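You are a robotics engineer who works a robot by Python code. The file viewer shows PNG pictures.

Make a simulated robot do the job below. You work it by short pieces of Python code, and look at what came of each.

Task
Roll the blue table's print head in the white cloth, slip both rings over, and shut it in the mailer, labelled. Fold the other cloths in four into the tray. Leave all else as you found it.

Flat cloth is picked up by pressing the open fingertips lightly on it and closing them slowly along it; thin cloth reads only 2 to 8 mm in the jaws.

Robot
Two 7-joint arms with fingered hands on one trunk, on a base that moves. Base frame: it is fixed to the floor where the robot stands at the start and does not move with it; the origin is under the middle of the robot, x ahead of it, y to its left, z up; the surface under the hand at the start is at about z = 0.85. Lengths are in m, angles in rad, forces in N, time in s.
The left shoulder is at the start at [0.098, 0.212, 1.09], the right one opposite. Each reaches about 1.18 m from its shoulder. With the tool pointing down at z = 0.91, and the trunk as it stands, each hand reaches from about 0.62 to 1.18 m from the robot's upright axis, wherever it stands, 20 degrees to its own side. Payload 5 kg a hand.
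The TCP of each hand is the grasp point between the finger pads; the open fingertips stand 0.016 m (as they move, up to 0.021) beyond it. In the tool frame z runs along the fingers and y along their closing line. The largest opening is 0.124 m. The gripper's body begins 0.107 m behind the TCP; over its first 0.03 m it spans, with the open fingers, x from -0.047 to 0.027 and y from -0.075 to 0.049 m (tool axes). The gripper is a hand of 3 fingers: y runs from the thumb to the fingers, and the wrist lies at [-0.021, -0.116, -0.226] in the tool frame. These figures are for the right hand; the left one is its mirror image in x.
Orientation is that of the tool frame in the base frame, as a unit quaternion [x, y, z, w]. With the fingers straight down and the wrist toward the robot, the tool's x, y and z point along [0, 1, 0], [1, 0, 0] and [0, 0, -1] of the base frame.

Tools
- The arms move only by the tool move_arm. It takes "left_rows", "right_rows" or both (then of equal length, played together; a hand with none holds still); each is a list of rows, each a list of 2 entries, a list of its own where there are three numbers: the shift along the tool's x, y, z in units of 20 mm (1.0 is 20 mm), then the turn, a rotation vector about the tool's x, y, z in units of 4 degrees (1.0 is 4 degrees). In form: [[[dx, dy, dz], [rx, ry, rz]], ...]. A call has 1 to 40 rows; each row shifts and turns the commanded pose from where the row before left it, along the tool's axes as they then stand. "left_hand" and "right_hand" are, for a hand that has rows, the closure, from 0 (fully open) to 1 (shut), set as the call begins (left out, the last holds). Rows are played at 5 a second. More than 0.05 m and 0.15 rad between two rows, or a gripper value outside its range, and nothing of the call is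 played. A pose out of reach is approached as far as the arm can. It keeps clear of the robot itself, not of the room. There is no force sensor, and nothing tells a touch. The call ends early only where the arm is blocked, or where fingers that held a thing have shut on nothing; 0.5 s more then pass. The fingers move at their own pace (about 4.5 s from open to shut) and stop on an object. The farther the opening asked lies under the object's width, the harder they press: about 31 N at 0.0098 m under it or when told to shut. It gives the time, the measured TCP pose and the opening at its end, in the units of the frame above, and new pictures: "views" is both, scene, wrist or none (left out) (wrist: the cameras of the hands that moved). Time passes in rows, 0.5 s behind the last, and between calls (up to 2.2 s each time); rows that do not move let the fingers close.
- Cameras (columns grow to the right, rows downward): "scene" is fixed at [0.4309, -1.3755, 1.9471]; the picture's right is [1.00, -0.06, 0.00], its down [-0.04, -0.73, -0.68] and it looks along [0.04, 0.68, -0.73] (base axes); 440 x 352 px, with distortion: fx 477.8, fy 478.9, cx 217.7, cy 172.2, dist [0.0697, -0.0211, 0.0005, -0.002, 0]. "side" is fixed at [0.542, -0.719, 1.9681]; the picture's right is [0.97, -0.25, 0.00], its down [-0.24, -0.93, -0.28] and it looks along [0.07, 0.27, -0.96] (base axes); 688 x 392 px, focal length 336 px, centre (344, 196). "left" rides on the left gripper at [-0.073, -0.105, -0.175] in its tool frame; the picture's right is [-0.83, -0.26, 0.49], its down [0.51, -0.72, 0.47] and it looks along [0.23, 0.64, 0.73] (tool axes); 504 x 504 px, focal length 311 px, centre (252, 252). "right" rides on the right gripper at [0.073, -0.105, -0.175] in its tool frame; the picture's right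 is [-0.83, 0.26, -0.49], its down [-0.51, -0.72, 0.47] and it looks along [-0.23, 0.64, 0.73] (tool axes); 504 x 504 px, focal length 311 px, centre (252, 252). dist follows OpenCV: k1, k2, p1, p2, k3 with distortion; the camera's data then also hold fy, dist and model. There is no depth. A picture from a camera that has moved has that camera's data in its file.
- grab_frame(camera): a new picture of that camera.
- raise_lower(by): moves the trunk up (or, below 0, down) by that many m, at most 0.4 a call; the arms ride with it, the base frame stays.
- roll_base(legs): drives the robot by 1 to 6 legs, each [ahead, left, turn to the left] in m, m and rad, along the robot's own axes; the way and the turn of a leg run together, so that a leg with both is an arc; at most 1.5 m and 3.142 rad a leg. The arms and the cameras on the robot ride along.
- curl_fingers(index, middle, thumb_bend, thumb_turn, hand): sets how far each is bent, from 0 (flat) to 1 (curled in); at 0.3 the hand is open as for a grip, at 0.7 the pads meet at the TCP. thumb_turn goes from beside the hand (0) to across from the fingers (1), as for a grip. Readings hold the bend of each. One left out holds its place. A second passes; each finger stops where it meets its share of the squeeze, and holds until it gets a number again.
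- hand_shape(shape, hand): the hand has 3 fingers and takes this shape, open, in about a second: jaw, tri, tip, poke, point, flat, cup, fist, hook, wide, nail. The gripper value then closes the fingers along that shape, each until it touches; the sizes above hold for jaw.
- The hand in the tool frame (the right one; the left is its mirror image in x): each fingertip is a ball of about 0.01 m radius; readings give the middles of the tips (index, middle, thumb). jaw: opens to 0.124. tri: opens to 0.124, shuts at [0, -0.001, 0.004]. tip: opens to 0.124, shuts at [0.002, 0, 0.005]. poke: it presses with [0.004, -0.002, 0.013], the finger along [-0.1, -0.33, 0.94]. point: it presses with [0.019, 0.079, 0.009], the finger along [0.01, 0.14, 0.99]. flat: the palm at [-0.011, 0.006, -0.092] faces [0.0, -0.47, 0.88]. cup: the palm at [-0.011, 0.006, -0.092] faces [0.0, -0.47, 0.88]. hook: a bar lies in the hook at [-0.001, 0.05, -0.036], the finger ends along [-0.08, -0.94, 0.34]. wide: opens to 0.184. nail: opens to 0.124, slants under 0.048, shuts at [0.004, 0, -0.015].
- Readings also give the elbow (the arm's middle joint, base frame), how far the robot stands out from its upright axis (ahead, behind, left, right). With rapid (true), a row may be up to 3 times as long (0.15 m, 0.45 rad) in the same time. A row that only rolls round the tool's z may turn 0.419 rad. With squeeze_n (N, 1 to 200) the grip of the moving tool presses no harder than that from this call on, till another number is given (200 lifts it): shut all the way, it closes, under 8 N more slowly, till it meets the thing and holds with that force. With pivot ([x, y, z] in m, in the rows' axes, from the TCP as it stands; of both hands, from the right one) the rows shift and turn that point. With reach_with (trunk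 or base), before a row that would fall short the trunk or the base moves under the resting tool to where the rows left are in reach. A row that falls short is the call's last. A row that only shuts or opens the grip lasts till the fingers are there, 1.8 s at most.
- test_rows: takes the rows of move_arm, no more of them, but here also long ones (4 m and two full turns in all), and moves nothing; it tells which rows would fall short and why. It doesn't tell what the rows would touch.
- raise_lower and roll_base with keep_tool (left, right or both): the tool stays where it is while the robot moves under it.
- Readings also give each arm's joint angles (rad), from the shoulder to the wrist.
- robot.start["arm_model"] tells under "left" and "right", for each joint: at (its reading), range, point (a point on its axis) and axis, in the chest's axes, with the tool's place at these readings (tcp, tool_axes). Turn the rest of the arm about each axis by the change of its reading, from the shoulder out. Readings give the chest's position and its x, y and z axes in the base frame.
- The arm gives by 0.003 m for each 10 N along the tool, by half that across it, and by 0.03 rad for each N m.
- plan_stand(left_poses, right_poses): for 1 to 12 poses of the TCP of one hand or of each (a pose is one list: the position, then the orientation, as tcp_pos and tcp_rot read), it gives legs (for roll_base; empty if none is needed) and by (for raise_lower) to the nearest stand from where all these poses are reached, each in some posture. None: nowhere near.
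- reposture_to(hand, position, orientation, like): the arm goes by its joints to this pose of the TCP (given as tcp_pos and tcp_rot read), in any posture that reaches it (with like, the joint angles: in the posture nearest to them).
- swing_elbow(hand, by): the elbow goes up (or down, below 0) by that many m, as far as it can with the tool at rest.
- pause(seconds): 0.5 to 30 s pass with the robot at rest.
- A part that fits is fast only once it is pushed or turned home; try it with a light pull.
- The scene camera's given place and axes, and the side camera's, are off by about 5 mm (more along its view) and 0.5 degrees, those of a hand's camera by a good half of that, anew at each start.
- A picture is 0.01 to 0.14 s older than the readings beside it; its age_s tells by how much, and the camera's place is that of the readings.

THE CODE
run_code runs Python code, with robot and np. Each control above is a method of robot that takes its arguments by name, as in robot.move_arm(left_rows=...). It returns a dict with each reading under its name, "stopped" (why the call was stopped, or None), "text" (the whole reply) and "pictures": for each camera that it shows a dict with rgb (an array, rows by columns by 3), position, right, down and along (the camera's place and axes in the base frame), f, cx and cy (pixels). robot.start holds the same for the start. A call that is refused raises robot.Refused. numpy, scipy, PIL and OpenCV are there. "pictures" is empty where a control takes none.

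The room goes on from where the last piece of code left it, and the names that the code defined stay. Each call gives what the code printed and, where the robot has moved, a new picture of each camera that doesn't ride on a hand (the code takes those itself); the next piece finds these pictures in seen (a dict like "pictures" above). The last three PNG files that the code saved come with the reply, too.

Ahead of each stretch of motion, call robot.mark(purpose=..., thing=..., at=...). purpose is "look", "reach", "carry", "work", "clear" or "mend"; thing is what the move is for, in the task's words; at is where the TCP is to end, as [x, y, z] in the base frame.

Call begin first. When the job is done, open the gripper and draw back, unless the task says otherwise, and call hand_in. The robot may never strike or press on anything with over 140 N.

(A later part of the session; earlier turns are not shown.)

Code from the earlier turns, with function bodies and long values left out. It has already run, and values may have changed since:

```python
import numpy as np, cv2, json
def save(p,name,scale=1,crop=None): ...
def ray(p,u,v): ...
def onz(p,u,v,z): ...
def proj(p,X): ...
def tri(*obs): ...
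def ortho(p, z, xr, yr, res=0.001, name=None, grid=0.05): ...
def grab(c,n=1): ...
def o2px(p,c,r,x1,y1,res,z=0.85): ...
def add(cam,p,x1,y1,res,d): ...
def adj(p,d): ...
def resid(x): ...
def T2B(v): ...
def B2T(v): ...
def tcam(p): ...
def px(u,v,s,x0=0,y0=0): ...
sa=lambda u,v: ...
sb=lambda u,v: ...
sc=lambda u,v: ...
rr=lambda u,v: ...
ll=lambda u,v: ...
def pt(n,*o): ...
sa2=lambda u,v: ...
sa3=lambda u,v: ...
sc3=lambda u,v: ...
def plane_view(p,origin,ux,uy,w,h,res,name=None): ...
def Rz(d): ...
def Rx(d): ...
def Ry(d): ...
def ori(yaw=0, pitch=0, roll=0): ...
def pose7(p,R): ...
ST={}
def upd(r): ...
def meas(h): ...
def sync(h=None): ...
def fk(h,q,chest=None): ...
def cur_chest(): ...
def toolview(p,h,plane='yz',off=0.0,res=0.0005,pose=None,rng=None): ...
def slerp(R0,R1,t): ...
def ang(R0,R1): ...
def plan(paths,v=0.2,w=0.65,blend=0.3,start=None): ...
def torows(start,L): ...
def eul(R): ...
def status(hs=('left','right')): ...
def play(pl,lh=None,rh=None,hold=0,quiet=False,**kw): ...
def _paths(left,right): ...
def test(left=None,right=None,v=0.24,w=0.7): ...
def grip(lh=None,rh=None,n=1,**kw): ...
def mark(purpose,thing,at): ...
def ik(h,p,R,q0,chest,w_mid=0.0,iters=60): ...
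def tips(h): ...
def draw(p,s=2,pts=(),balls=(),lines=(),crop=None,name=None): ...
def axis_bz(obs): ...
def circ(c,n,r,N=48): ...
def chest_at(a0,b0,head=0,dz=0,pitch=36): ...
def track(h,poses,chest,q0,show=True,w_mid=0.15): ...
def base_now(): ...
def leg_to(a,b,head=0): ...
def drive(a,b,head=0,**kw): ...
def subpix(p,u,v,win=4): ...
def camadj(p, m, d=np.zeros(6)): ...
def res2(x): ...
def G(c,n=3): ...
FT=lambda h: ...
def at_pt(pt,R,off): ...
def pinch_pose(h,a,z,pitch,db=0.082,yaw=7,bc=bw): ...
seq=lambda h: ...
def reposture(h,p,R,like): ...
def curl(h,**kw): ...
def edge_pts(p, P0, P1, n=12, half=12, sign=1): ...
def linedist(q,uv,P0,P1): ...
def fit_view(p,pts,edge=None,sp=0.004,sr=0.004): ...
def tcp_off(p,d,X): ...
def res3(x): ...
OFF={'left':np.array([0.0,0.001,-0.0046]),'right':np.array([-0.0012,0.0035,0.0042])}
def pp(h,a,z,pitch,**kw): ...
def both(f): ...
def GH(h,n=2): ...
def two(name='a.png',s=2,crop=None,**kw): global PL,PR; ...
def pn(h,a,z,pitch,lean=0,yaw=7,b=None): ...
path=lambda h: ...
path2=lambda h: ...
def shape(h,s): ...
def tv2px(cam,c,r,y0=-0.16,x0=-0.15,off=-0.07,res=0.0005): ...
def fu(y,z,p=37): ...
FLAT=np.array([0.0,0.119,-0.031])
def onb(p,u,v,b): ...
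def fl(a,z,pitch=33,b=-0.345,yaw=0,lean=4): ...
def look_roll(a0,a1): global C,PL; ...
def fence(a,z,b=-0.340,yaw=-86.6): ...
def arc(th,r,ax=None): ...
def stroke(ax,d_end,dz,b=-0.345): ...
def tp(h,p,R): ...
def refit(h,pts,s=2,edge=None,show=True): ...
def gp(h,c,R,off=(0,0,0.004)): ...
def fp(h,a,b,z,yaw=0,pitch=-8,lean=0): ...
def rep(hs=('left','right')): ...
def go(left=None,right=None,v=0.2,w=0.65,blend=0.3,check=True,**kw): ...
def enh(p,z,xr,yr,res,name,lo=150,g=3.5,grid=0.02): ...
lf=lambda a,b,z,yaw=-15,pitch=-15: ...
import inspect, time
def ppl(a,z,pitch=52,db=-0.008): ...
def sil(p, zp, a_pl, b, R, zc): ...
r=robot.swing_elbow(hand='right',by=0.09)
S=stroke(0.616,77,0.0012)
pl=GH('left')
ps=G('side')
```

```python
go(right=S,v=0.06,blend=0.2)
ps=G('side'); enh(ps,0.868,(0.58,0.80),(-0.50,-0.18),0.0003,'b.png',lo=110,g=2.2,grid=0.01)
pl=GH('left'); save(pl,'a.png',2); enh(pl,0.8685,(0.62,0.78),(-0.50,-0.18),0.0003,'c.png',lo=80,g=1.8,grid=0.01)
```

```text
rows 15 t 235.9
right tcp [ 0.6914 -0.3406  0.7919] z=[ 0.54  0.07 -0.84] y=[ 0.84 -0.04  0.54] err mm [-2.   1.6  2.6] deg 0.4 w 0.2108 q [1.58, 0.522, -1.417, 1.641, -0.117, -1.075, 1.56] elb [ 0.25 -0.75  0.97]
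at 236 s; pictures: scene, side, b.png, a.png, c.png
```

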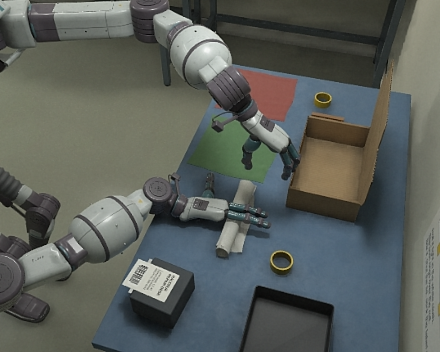

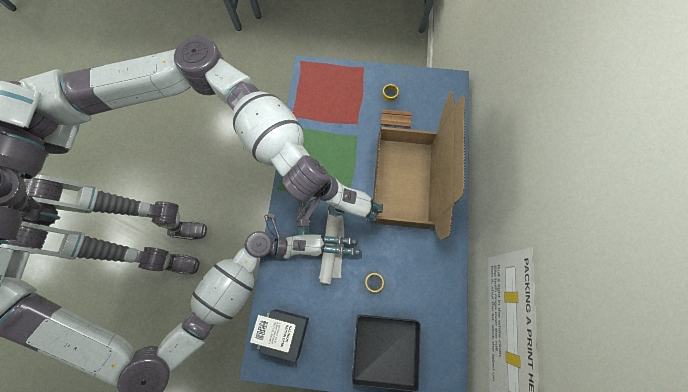

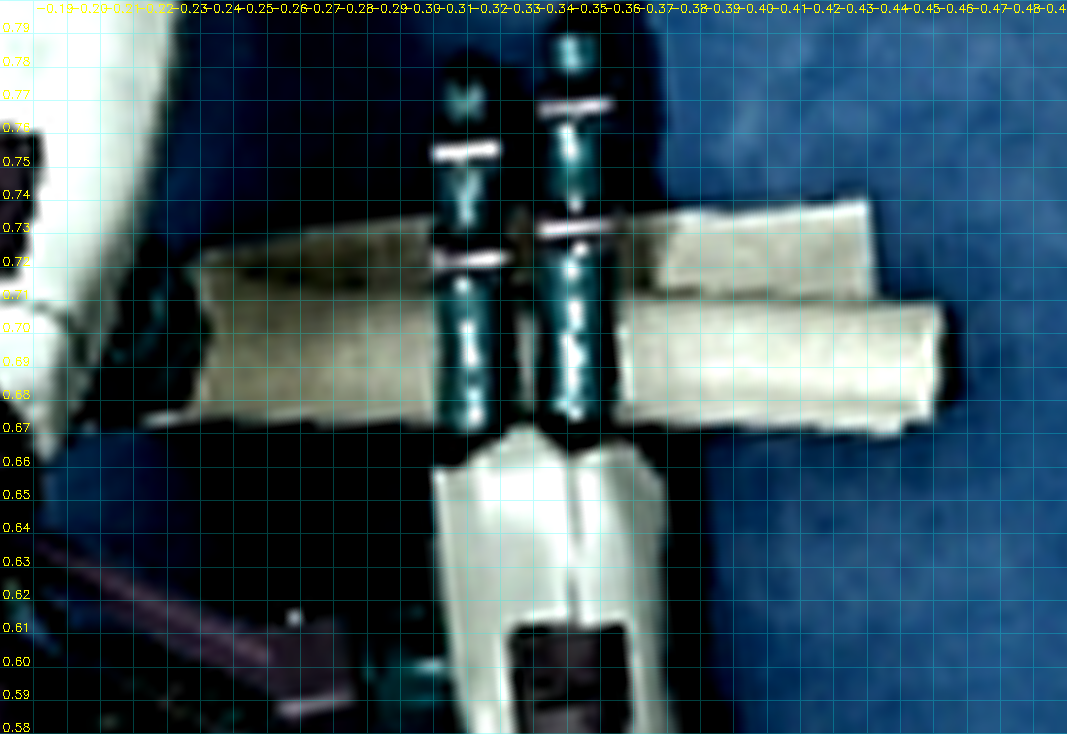

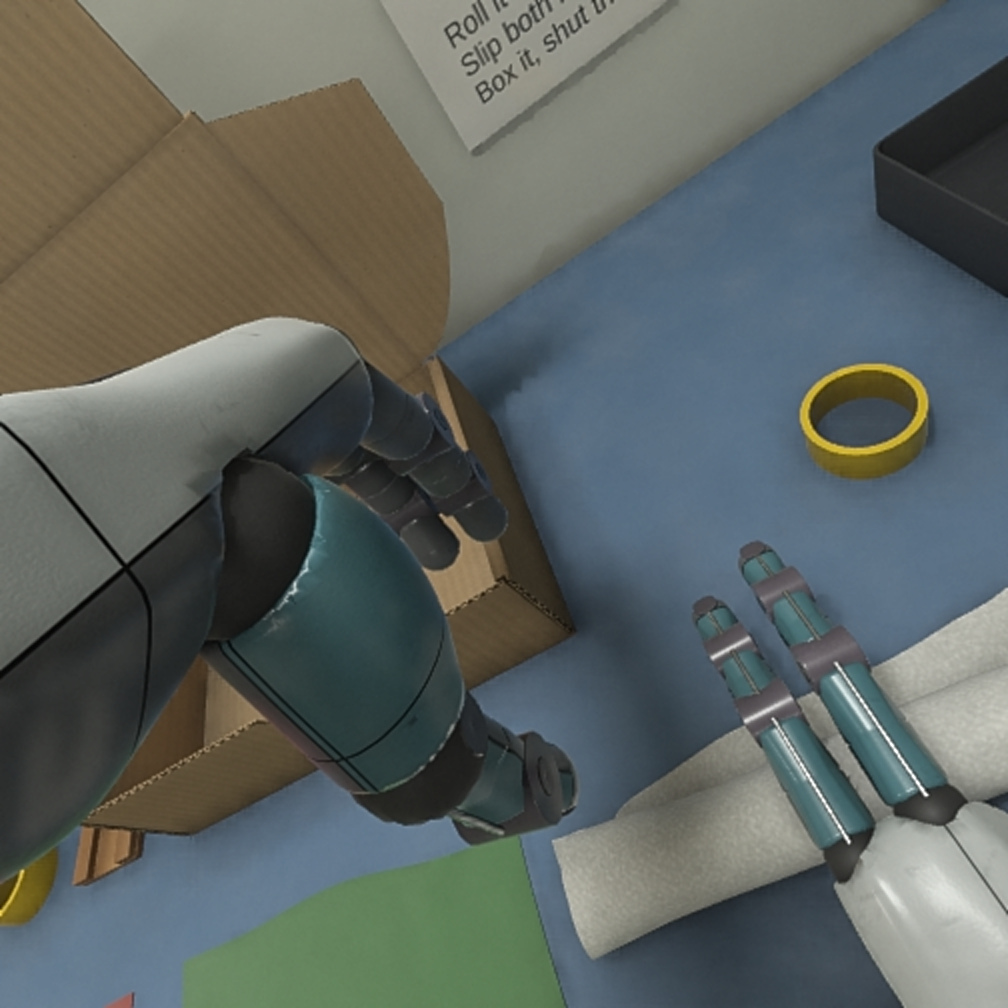

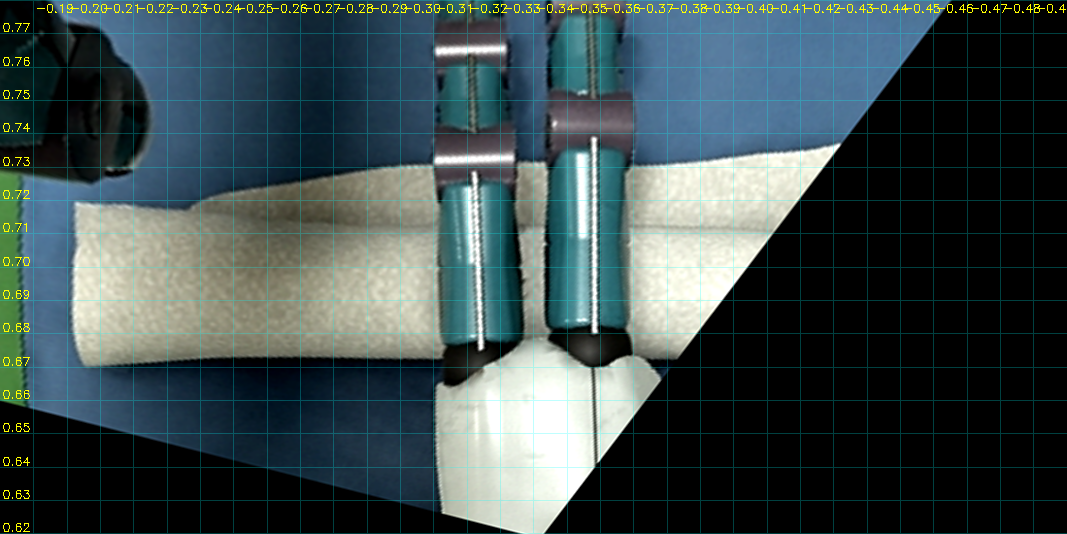

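```python
S=stroke(0.692,67,0.002)
mark('work','white cloth, roll the print head in it',S[-1][0])
go(right=[fl(0.772,0.907),fl(0.70,0.908),fl(0.694,0.899)],v=0.14,quiet=True)
go(right=S,v=0.06,blend=0.2)
ps=G('side'); enh(ps,0.868,(0.66,0.86),(-0.50,-0.16),0.0003,'b.png',lo=60,g=1.6,grid=0.01)
pl=GH('left'); save(pl,'a.png',2); enh(pl,0.8685,(0.68,0.84),(-0.50,-0.16),0.0003,'c.png',lo=60,g=1.8,grid=0.01)
```

```text
rows 14 t 240.6
right tcp [ 0.7471 -0.34    0.7917] z=[ 0.54  0.07 -0.84] y=[ 0.84 -0.04  0.54] err mm [-1.9  2.1  1.4] deg 0.5 w 0.2108 q [1.607, 0.459, -1.4, 1.471, -0.087, -0.969, 1.534] elb [ 0.26 -0.72  0.98]
at 241 s; pictures: scene, side, b.png, a.png, c.png
```

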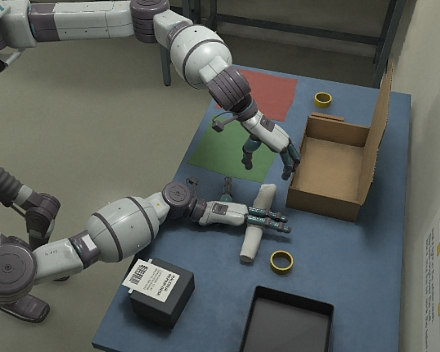

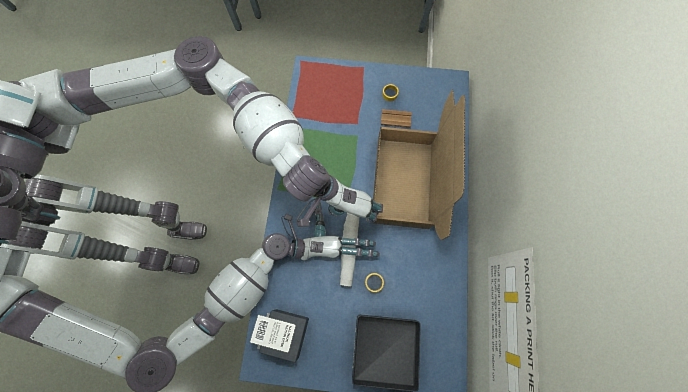

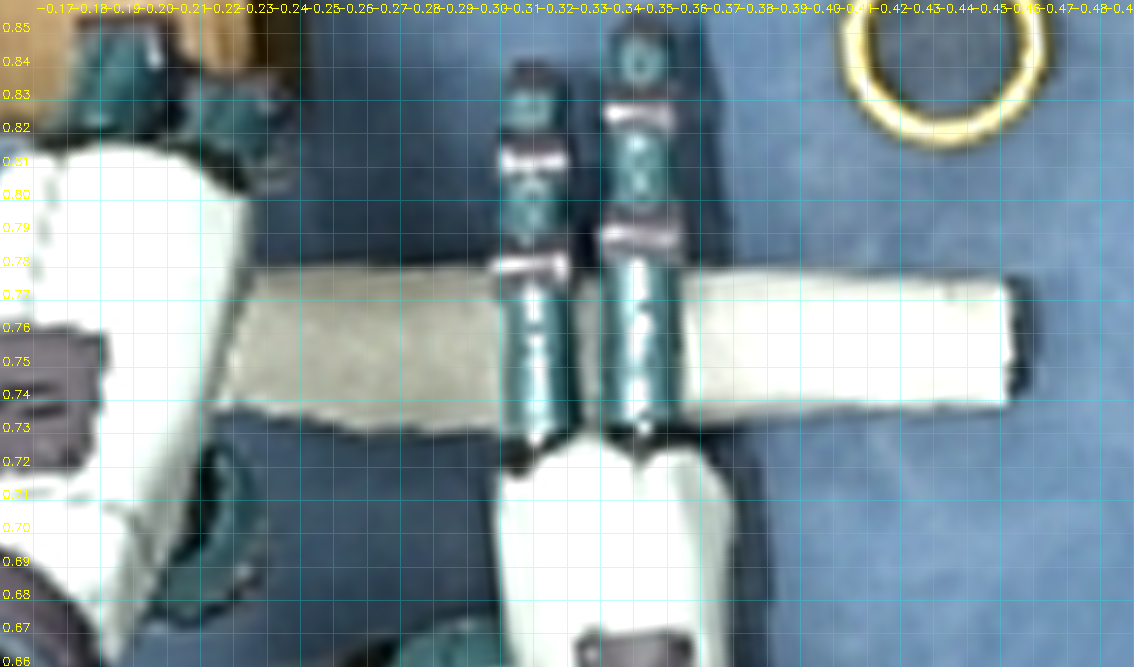

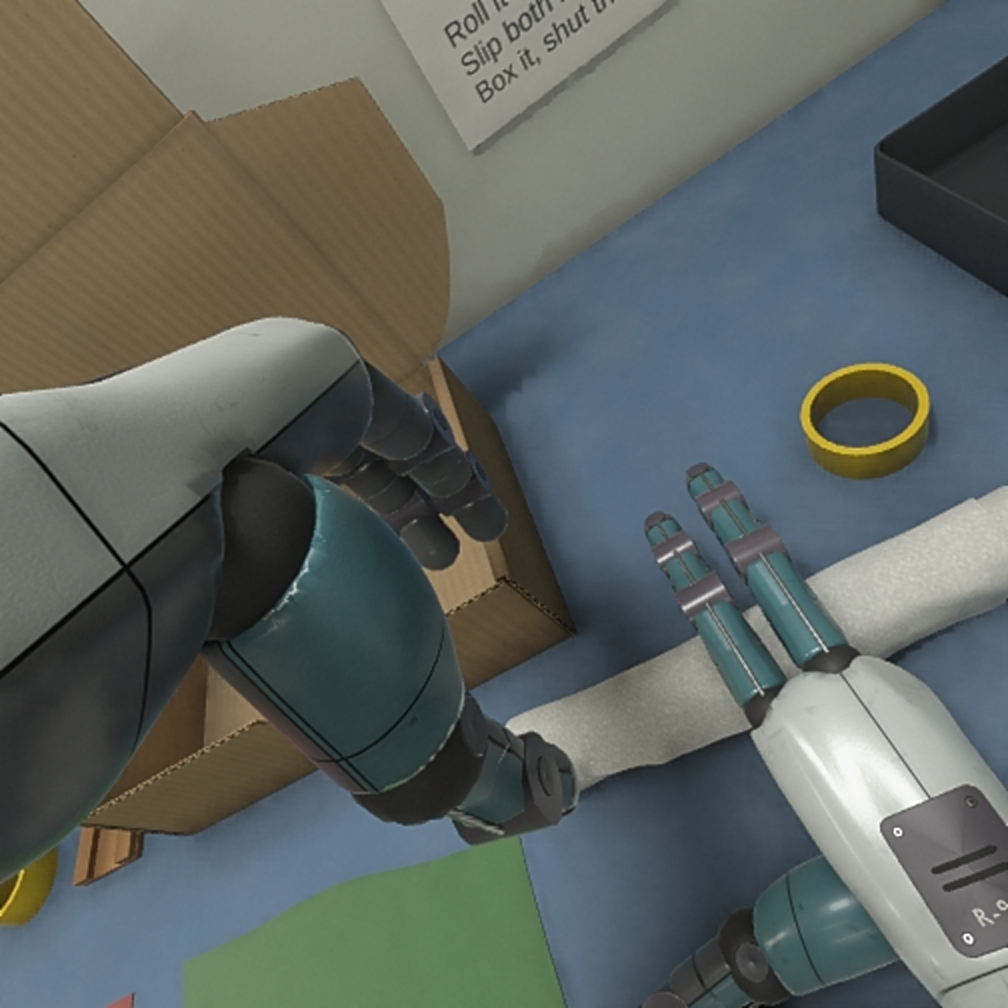

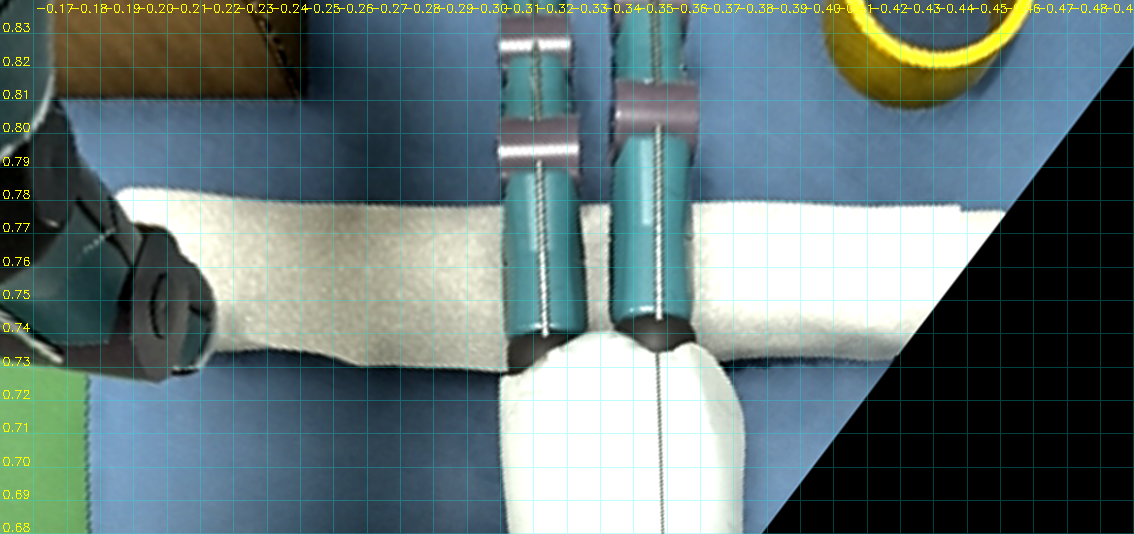

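```python
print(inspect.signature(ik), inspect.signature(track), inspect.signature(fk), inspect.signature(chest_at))
for h in ('left','right'):
    print(h,[np.round(j['range'],2).tolist() for j in robot.start['arm_model'][h]['joints']] if 'joints' in robot.start['arm_model'][h] else robot.start['arm_model'][h].keys())
def ringR(h,psi,phi=0,tilt=0):
    # tool z along the roll axis (right hand: +u, left hand: -u); phi rolls the wrist up
    s=1 if h=='right' else -1
    ps_=np.radians(psi); u=np.array([np.sin(ps_),np.cos(ps_),0]); n=np.array([np.cos(ps_),-np.sin(ps_),0]); k=np.array([0,0,1.])
    t=np.radians(tilt); z=s*u*np.cos(t)-k*np.sin(t); k2=k*np.cos(t)+s*u*np.sin(t)
    f=np.radians(phi); y=n*np.cos(f)-k2*np.sin(f); x=np.cross(y,z)
    return np.column_stack([x,y,z])
C=np.array([0.62,-0.28,0.90]); psi=40; u=np.array([np.sin(np.radians(psi)),np.cos(np.radians(psi)),0])
Rg=ori(45,0)
W=[fl(0.83,0.915),fl(0.88,1.0,pitch=10,b=-0.42,yaw=20),gp('right',(0.848,-0.443,0.93),Rg),gp('right',(0.848,-0.443,0.863),Rg),gp('right',(0.848,-0.443,0.95),Rg),
   gp('right',(0.66,-0.46,1.0),ori(50,30,0)),gp('right',C-0.18*u+[0,0,0.03],ringR('right',psi,-20)),gp('right',C-0.16*u,ringR('right',psi)),gp('right',C-0.055*u,ringR('right',psi))]
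t=test(right=W)
print(ori(50,30,0),ori(50,90,0),ori(50,90,90),ringR('right',psi))
```

```text
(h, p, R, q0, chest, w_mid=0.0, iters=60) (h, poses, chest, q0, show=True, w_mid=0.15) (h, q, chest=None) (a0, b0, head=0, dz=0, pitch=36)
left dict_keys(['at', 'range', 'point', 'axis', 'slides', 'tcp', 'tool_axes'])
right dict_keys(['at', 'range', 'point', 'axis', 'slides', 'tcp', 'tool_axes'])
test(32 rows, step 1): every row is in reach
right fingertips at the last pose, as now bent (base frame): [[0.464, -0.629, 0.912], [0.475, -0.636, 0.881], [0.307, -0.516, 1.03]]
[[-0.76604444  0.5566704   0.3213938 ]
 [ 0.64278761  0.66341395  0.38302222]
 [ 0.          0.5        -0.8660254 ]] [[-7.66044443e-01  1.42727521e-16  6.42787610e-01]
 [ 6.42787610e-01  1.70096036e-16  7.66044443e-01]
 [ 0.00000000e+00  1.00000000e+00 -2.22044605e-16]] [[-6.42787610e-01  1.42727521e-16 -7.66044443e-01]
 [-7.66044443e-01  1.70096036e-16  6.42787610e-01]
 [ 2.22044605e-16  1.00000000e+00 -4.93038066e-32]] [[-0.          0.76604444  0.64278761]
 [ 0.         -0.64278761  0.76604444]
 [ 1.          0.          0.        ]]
at 241 s; pictures: scene, side
```

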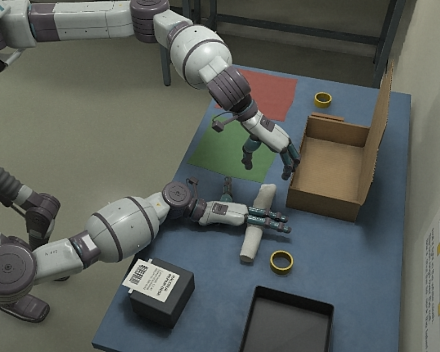

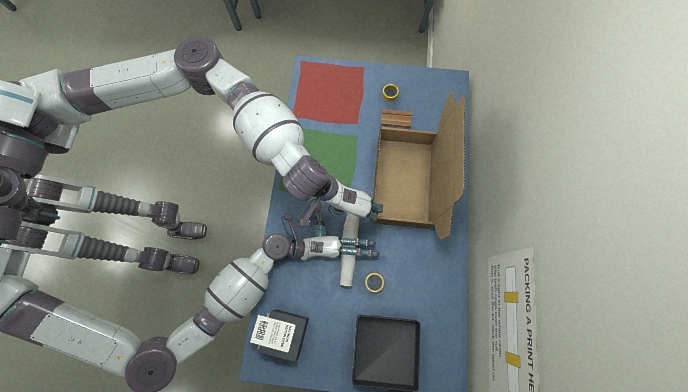

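```python
print(np.round(robot.start['arm_model']['right']['range'],2)); print(np.round(robot.start['arm_model']['left']['range'],2))
from scipy.spatial.transform import Rotation as Rot, Slerp
def interp(A,B,t):
    s=Slerp([0,1],Rot.from_matrix([A[1],B[1]])); return (A[0]*(1-t)+B[0]*t, s(t).as_matrix())
q0=np.array(ST['right_joints']) if 'right_joints' in ST else None
print([k for k in ST.keys()][:40])
```

```text
[[-1.15  2.97]
 [-0.4   2.57]
 [-2.57  2.57]
 [ 0.03  2.51]
 [-2.86  2.86]
 [-2.01  2.01]
 [-3.    3.  ]]
[[-1.15  2.97]
 [-0.4   2.57]
 [-2.57  2.57]
 [ 0.03  2.51]
 [-2.86  2.86]
 [-2.01  2.01]
 [-3.    3.  ]]
['stopped', 'text', 'clock', 'left_tcp_pos', 'left_tcp_rot', 'left_width', 'left_shape', 'left_bend', 'left_fingertips', 'left_joint angles', 'left_elbow', 'right_tcp_pos', 'right_tcp_rot', 'right_width', 'right_shape', 'right_bend', 'right_fingertips', 'right_joint angles', 'right_elbow', 'trunk travel left (down, up)', 'robot x, y, heading', 'stands out', 'chest position', 'chest axes', 'arm_model', "left joints allow a turn about the tool's z of", "right joints allow a turn about the tool's z of", 'right hand out of reach, approached as far as the arm can']
at 241 s; pictures: none, as the robot has not moved
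```

```python
q0=np.array(ST['right_joint angles'])
A=gp('right',(0.848,-0.443,0.96),Rg); M=gp('right',(0.60,-0.42,1.02),ringR('right',psi,-10,45)); B=gp('right',C-0.17*u+[0,0,0.01],ringR('right',psi))
P=[W[0],W[1],W[2],W[3],A]+[interp(A,M,t) for t in (0.33,0.66,1)]+[interp(M,B,t) for t in (0.33,0.66,1)]+[W[-1]]
out=track('right',P,cur_chest(),q0)
for p,R in P: print(np.round(p,3),'wrist',np.round(p+R@np.array([-0.021,-0.116,-0.226]),3),'cam',np.round(p+R@np.array([0.073,-0.105,-0.175]),3))
```

```text
r [ 0.75 -0.34  0.82] err 0.000 q [ 1.62  0.47 -1.37  1.51 -0.05 -1.    1.48] marg 0.87 j2 elb [ 0.27 -0.73  0.99] wr [ 0.53 -0.37  0.94]
r [ 0.77 -0.46  0.94] err 0.000 q [ 1.96  0.62 -1.4   1.31  1.17 -0.83  0.45] marg 1.01 j1 elb [ 0.28 -0.79  1.13] wr [ 0.64 -0.54  1.14]
r [ 0.85 -0.45  0.93] err 0.000 q [ 2.    0.21 -1.23  0.46  1.61 -1.08 -0.65] marg 0.42 j4 elb [ 0.34 -0.61  1.15] wr [ 0.78 -0.54  1.16]
r [ 0.85 -0.45  0.86] err 0.000 q [ 1.93  0.17 -1.18  0.38  1.58 -1.02 -0.73] marg 0.35 j4 elb [ 0.34 -0.59  1.12] wr [ 0.78 -0.54  1.09]
r [ 0.85 -0.45  0.96] err 0.000 q [ 2.02  0.21 -1.14  0.46  1.52 -1.13 -0.63] marg 0.43 j4 elb [ 0.34 -0.61  1.16] wr [ 0.78 -0.54  1.19]
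r [ 0.77 -0.44  0.98] err 0.000 q [ 1.85  0.59 -1.13  1.28  1.26 -0.94  0.32] marg 0.99 j2 elb [ 0.28 -0.78  1.09] wr [ 0.65 -0.56  1.17]
r [ 0.68 -0.43  1.  ] err 0.000 q [ 1.7   0.76 -1.06  1.74  0.82 -0.97  1.19] marg 0.78 j4 elb [ 0.22 -0.85  1.05] wr [ 0.52 -0.54  1.16]
r [ 0.6  -0.43  1.02] err 0.000 q [ 1.51  0.78 -0.92  2.09  0.43 -1.3   1.88] marg 0.43 j4 elb [ 0.18 -0.86  1.  ] wr [ 0.39 -0.5   1.15]
r [ 0.57 -0.42  0.98] err 0.000 q [ 1.24  0.81 -0.82  2.17  0.18 -1.09  2.1 ] marg 0.34 j4 elb [ 0.12 -0.87  0.93] wr [ 0.35 -0.52  1.07]
r [ 0.54 -0.42  0.94] err 0.000 q [ 0.9   0.72 -0.63  2.19 -0.11 -0.86  2.27] marg 0.32 j4 elb [ 0.03 -0.84  0.85] wr [ 0.31 -0.52  0.98]
r [ 0.51 -0.42  0.91] err 0.000 q [ 0.58  0.46 -0.39  2.14 -0.35 -0.53  2.33] marg 0.37 j4 elb [-0.08 -0.74  0.75] wr [ 0.28 -0.52  0.88]
r [ 0.58 -0.33  0.9 ] err 0.000 q [ 0.7   0.18 -0.41  1.93 -0.33 -0.5   2.09] marg 0.58 j4 elb [-0.02 -0.62  0.72] wr [ 0.35 -0.43  0.87]
[ 0.748 -0.342  0.82 ] wrist [ 0.528 -0.372  0.945] cam [ 0.565 -0.276  0.915]
[ 0.775 -0.458  0.945] wrist [ 0.643 -0.544  1.145] cam [ 0.628 -0.446  1.104]
[ 0.849 -0.446  0.93 ] wrist [ 0.782 -0.543  1.156] cam [ 0.723 -0.469  1.105]
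[ 0.849 -0.446  0.863] wrist [ 0.782 -0.543  1.089] cam [ 0.723 -0.469  1.038]
[ 0.849 -0.446  0.96 ] wrist [ 0.782 -0.543  1.186] cam [ 0.723 -0.469  1.135]
[ 0.767 -0.44   0.979] wrist [ 0.652 -0.558  1.174] cam [ 0.631 -0.456  1.147]
[ 0.684 -0.433  0.999] wrist [ 0.52  -0.543  1.159] cam [ 0.542 -0.438  1.162]
[ 0.599 -0.426  1.019] wrist [ 0.393 -0.499  1.15 ] cam [ 0.455 -0.417  1.18 ]
[ 0.57  -0.423  0.981] wrist [ 0.348 -0.517  1.066] cam [ 0.407 -0.446  1.122]
[ 0.54  -0.42   0.944] wrist [ 0.309 -0.522  0.977] cam [ 0.36  -0.469  1.055]
[ 0.509 -0.417  0.906] wrist [ 0.275 -0.515  0.885] cam [ 0.316 -0.483  0.979]
[ 0.583 -0.329  0.896] wrist [ 0.349 -0.427  0.875] cam [ 0.39  -0.395  0.969]
at 241 s; pictures: none, as the robot has not moved
```

```python
Rg=ori(38,0)
RB=np.array([0.848,-0.443])
mark('reach','ring (right)',gp('right',(RB[0],RB[1],0.863),Rg)[0])
go(right=[fl(0.829,0.915),fl(0.87,0.985,pitch=14,b=-0.40,yaw=14),gp('right',(0.825,-0.445,0.96),ori(30,4))],v=0.16)
shape('right','jaw')
go(right=[gp('right',(RB[0]-0.003,RB[1],0.925),Rg)],rh=0.34,v=0.08)
pr=GH('right'); ps=G('side')
save(pr,'a.png',2)
enh(pr,0.874,(0.72,0.92),(-0.54,-0.32),0.00025,'b.png',lo=30,g=1.4,grid=0.01)
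print(tips('right')+OFF['right'])
pl=GH('left'); enh(pl,0.8685,(0.68,0.90),(-0.50,-0.16),0.0003,'c.png',lo=60,g=1.8,grid=0.01)
```

```text
rows 10 t 243.1
right tcp [ 0.8251 -0.4469  0.9595] z=[ 0.05  0.04 -1.  ] y=[0.86 0.5  0.07] err mm [-0.8  1.7 -0.3] deg 0.4 w 0.2108 q [2.044, 0.436, -1.438, 0.941, 1.489, -0.906, -0.033] elb [ 0.32 -0.71  1.16]
right jaw None [0.3, 0.29, 0.29, 0.93] [[0.0096, 0.073, 0.0028], [-0.0152, 0.0729, 0.0046], [0.0057, -0.0747, 0.0017]] 0.1218
rows 5 t 245.6
right tcp [ 0.845  -0.445   0.9248] z=[-0. -0. -1.] y=[ 0.78  0.62 -0.  ] err mm [-1.2  1.5 -0. ] deg 0.5 w 0.0808 q [2.012, 0.283, -1.365, 0.62, 1.616, -0.997, -0.414] elb [ 0.34 -0.64  1.15]
[[ 0.87877103 -0.40367433  0.9233143 ]
 [ 0.89254568 -0.42057665  0.9243682 ]
 [ 0.80423054 -0.47317896  0.92690064]]
at 246 s; pictures: scene, side, a.png, b.png, c.png
```

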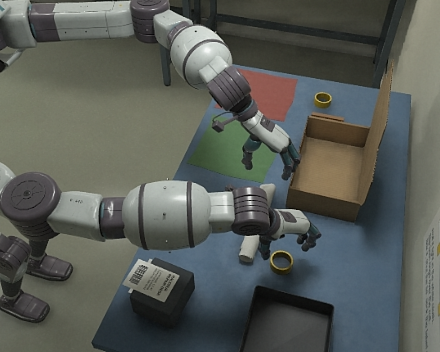

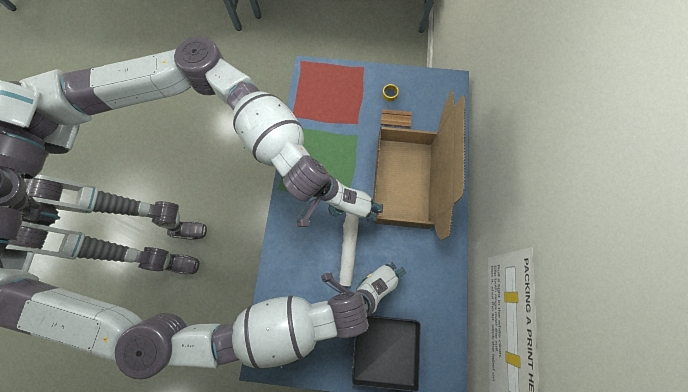

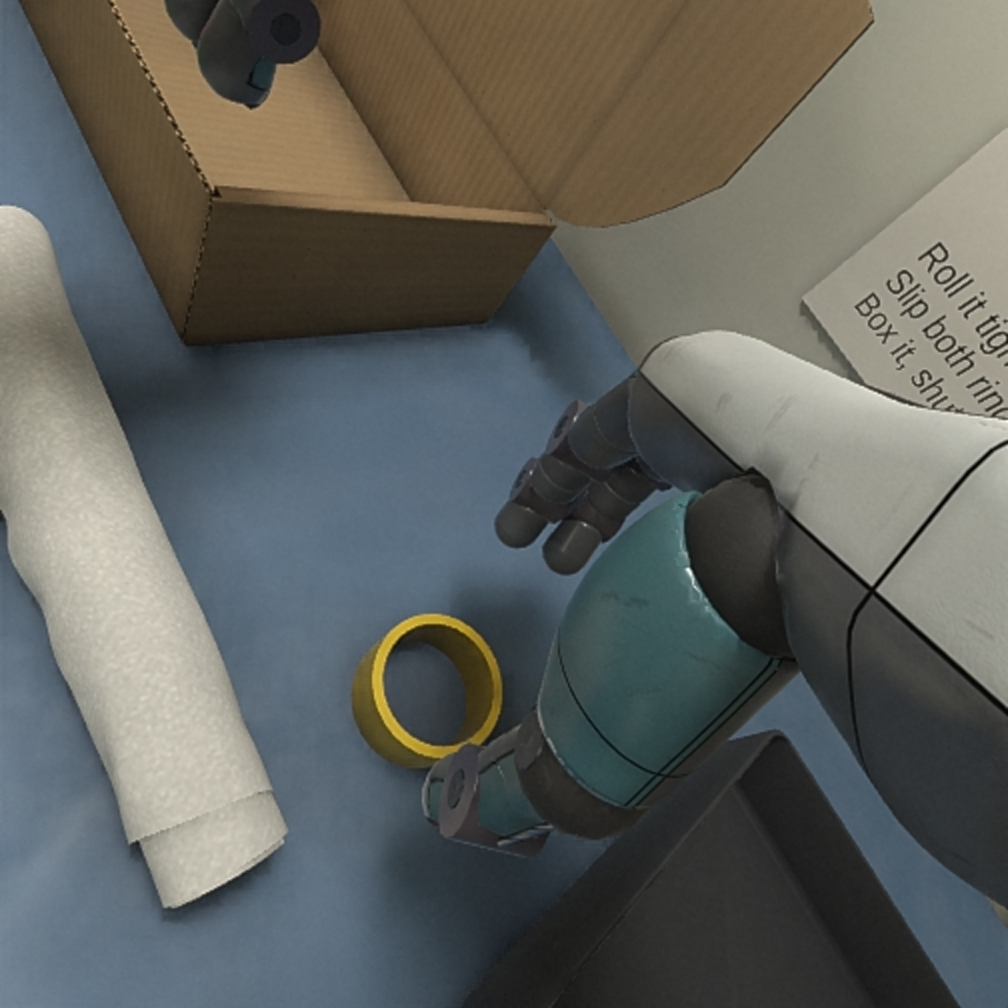

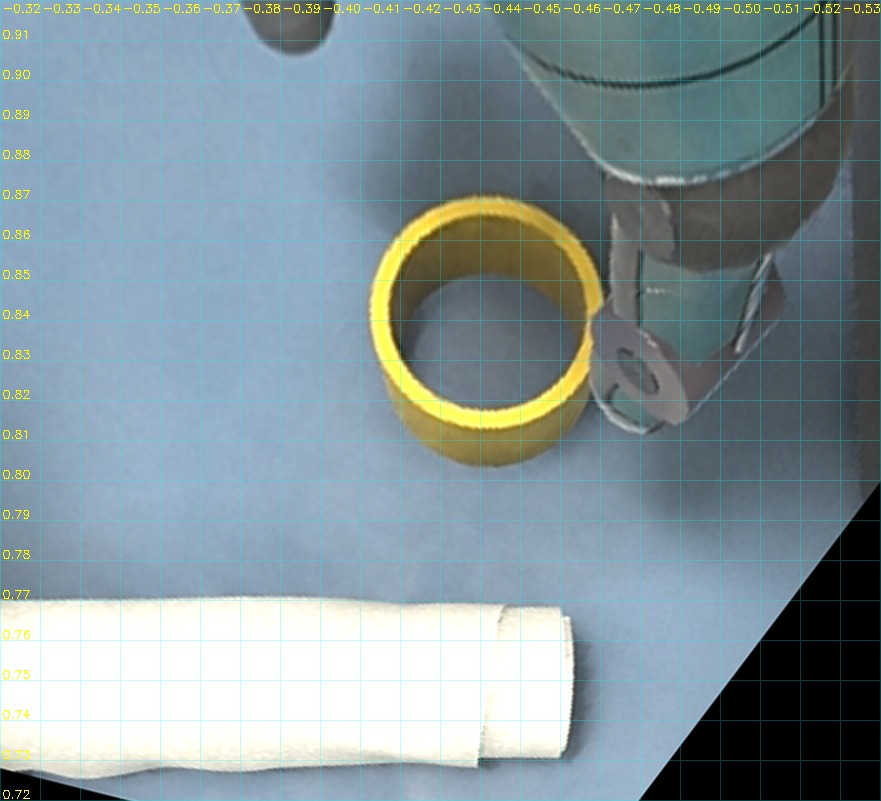

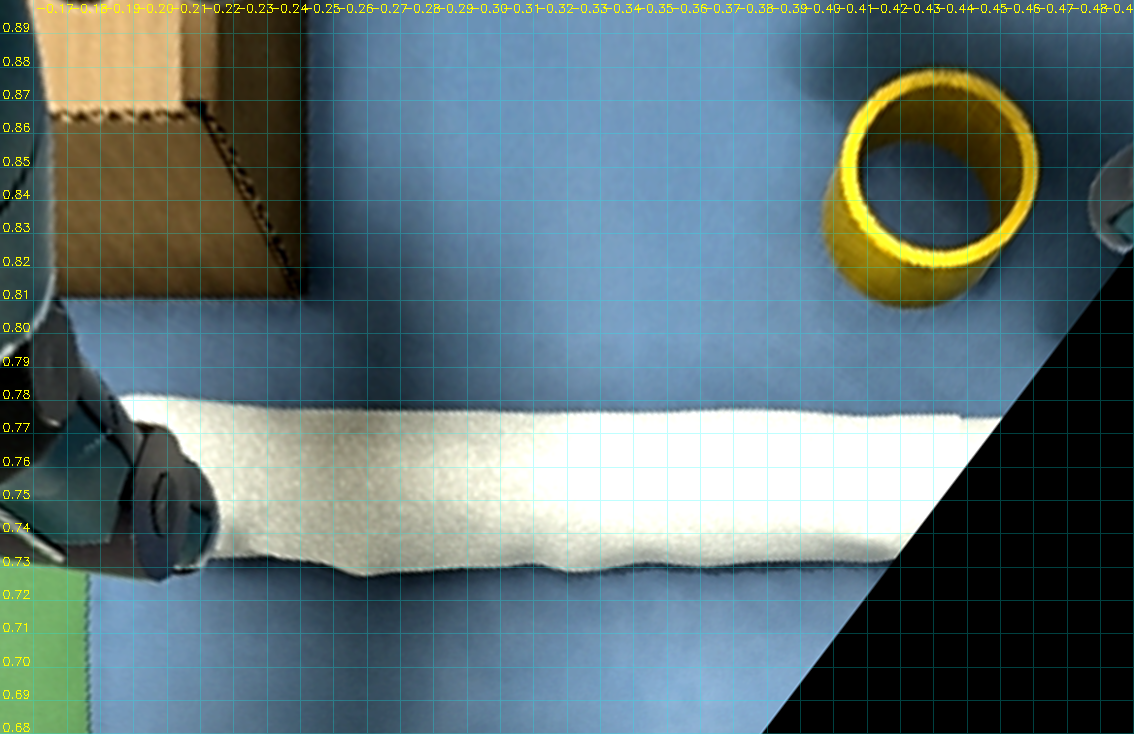

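```python
RBh=np.array([0.843,-0.442]); offR=(-0.003,0.001,0.004)
go(right=[gp('right',(RBh[0],RBh[1],0.89),Rg,offR),gp('right',(RBh[0],RBh[1],0.8618),Rg,offR)],v=0.08)
print(tips('right')+OFF['right'])
grip(rh=0.72,squeeze_n=10)
print(tips('right')+OFF['right'], ST['right_width'], ST['right_fingertips'])
mark('carry','ring (right)',gp('right',C-0.17*u,ringR('right',40))[0])
go(right=[gp('right',(RBh[0],RBh[1],0.90),Rg,offR)],v=0.08)
pr=GH('right'); save(pr,'a.png',2); pl=GH('left'); save(pl,'b.png',2); pc=G('scene'); save(pc,'c.png',6,crop=(220,200,340,300))
print(ST['right_width'], ST['right_fingertips'])
```

```text
rows 6 t 247.3
right tcp [ 0.8407 -0.4418  0.8621] z=[-0. -0. -1.] y=[ 0.79  0.62 -0.  ] err mm [-0.9  2.   0.5] deg 0.2 w 0.081 q [1.95, 0.279, -1.386, 0.618, 1.62, -0.923, -0.428] elb [ 0.34 -0.64  1.12]
[[ 0.87461136 -0.40057128  0.86070843]
 [ 0.8883346  -0.41751078  0.86183363]
 [ 0.79918478 -0.47078165  0.86328444]]
rows 1 t 248.8
right tcp [ 0.8409 -0.4412  0.8625] z=[ 0.  0. -1.] y=[0.79 0.62 0.  ] err mm [-0.6  2.5  0.9] deg 0.2 w 0.0488 q [1.95, 0.279, -1.384, 0.618, 1.62, -0.923, -0.428] elb [ 0.34 -0.64  1.12]
[[ 0.86030841 -0.41035145  0.862     ]
 [ 0.87736309 -0.42861501  0.8613    ]
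 [ 0.8114238  -0.4591558   0.8627    ]] 0.0488 [[0.0088, 0.0331, 0.0047], [-0.0161, 0.0352, 0.0054], [0.0007, -0.0355, 0.004]]
rows 4 t 250.0
right tcp [ 0.8413 -0.4422  0.8995] z=[-0. -0. -1.] y=[ 0.79  0.62 -0.  ] err mm [-0.3  1.6 -0.3] deg 0.2 w 0.0482 q [1.984, 0.291, -1.37, 0.646, 1.604, -0.967, -0.4] elb [ 0.34 -0.65  1.13]
0.0482 [[0.0088, 0.0331, 0.0047], [-0.0152, 0.0352, 0.0042], [0.0007, -0.0355, 0.004]]
at 250 s; pictures: scene, side, a.png, b.png, c.png
```

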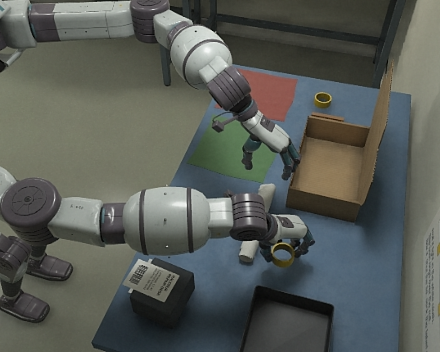

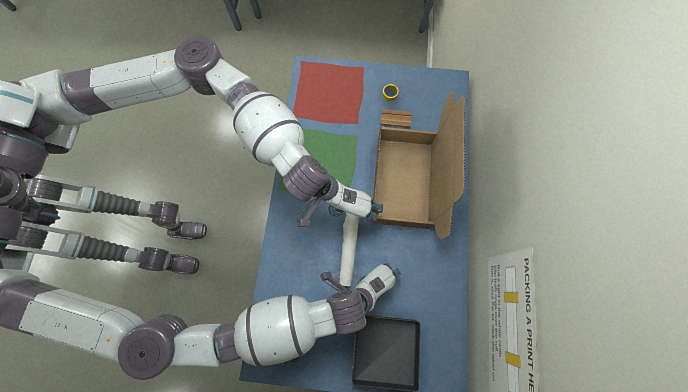

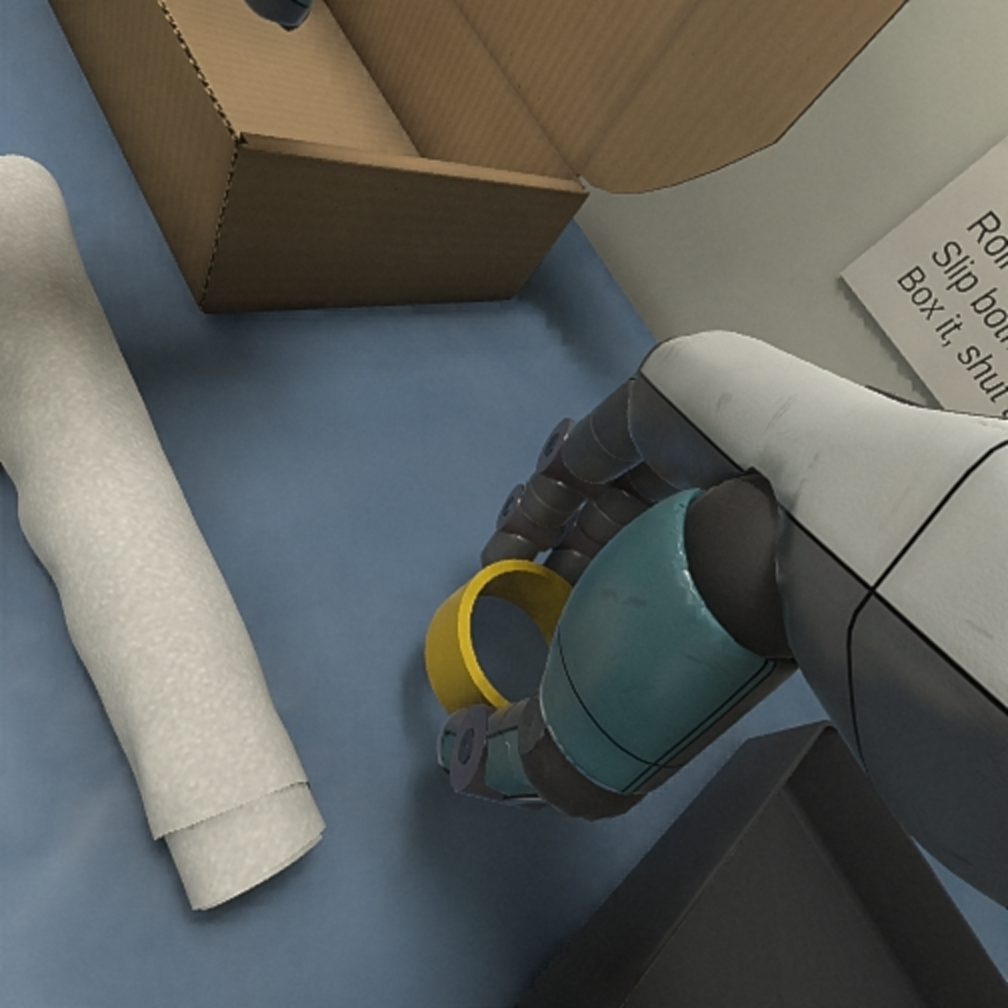

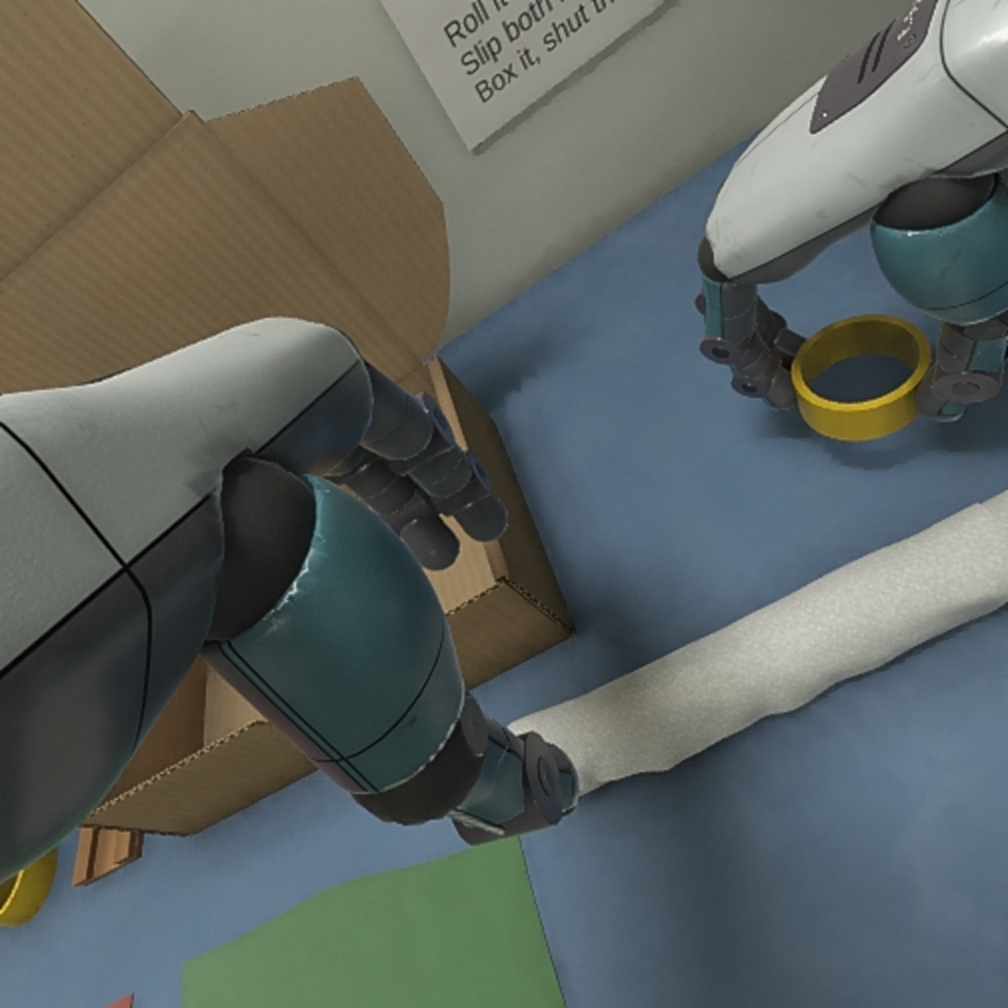

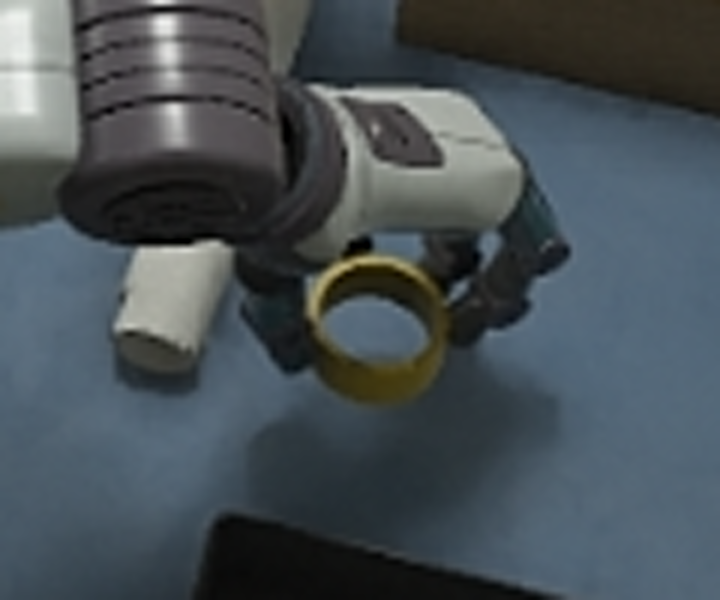

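```python
import cv2
from scipy.optimize import least_squares
from scipy.spatial import cKDTree
RO,RI,RH=0.0297,0.0245,0.026
def ymask(p):
    im=p['rgb'].astype(int); r,g,b=im[...,0],im[...,1],im[...,2]
    return ((r-b)>22)&((g-b)>14)&((r-g)<0.42*r)&(b<0.45*r)
def ring_curves(c,ax,n=180,RO=RO,RI=RI,RH=RH):
    ax=ax/np.linalg.norm(ax); e1=np.cross(ax,[0.3,0.5,0.81]); e1/=np.linalg.norm(e1); e2=np.cross(ax,e1)
    t=np.linspace(0,2*np.pi,n,endpoint=False); d=np.outer(np.cos(t),e1)+np.outer(np.sin(t),e2)
    return [c+s*RH/2*ax+r*d for s in (1,-1) for r in (RO,RI)]
def projN(p,X):
    return np.array([np.ravel(proj(p,x)) for x in X])
def ring_render(p,c,ax,S=4,**kw):
    cv_=[projN(p,X) for X in ring_curves(c,ax,48,**kw)]
    m=np.zeros((p['rgb'].shape[0]*S,p['rgb'].shape[1]*S),np.uint8)
    P=[np.round(((q+0.5)*S-0.5)*16).astype(np.int32) for q in cv_]
    for a,b in ((0,1),(2,3),(0,2),(1,3)):
        for i in range(48):
            j=(i+1)%48; cv2.fillConvexPoly(m,np.array([P[a][i],P[a][j],P[b][j],P[b][i]]),255,shift=4)
    return cv2.resize(m,(p['rgb'].shape[1],p['rgb'].shape[0]),interpolation=cv2.INTER_AREA)/255.
def ring_show(p,c,ax,name,s=5,half=70):
    uv=np.ravel(proj(p,c)); x0=int(max(0,uv[0]-half)); y0=int(max(0,uv[1]-half))
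    im=cv2.resize(p['rgb'][y0:y0+2*half,x0:x0+2*half],None,fx=s,fy=s,interpolation=cv2.INTER_CUBIC).copy()
    for X,col in zip(ring_curves(c,ax,60),[(255,0,0),(255,0,0),(0,255,255),(0,255,255)]):
        q=(projN(p,X)-[x0,y0]+0.5)*s-0.5
        for a in q: cv2.circle(im,(int(round(a[0])),int(round(a[1]))),1,col,-1)
    if name: 
        from PIL import Image; Image.fromarray(im).save(name)
    return im
def ring_fit(views,c0,ax0,fixax=False):
    from scipy.optimize import minimize
    ax0=ax0/np.linalg.norm(ax0); e1=np.cross(ax0,[0.3,0.5,0.81]); e1/=np.linalg.norm(e1); e2=np.cross(ax0,e1)
    data=[]
    for p in views:
        im=p['rgb'].astype(int); y=ymask(p); bg=((im[...,2]-im[...,0])>8)&~y&((im[...,2]-im[...,1])>4)|((im.min(2)>110)&~y)
        data.append((p,y,bg))
    def un(x): return c0+x[:3]*1e-3, ax0+(0 if fixax else (x[3]*e1+x[4]*e2)*0.03)
    def f(x):
        c,ax=un(x); e=0
        for p,y,bg in data:
            m=ring_render(p,c,ax,3); uv=np.ravel(proj(p,c0)); rr=0.05*p['f']/np.linalg.norm(c0-p['position'])
            yy,xx=np.ogrid[:m.shape[0],:m.shape[1]]; near=(xx-uv[0])**2+(yy-uv[1])**2<rr**2
            e+=(1-m)[y&near].sum()+m[bg].sum()
        return e
    r=minimize(f,np.zeros(5),method='Powell',options=dict(xtol=0.05,ftol=1e-3,maxfev=260))
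    c,ax=un(r.x); return c,ax/np.linalg.norm(ax),r.fun
pr=GH('right',3)
p,R=meas('right'); pt=p+OFF['right']
c0=pt+R@np.array([-0.003,0.0,0.0055])
t0=time.time(); c,ax,e=ring_fit([pr],c0,R[:,2]); print(time.time()-t0,e,R.T@(c-pt),R.T@ax)
ring_show(pr,c,ax,'a.png',6)
ring_show(pr,c0,R[:,2],'b.png',6);
```

```text
1.4326145648956299 14.43137254901961 [-0.00632162  0.00070344  0.00613738] [ 0.00245144 -0.01161871  0.9999295 ]
at 250 s; pictures: a.png, b.png
```

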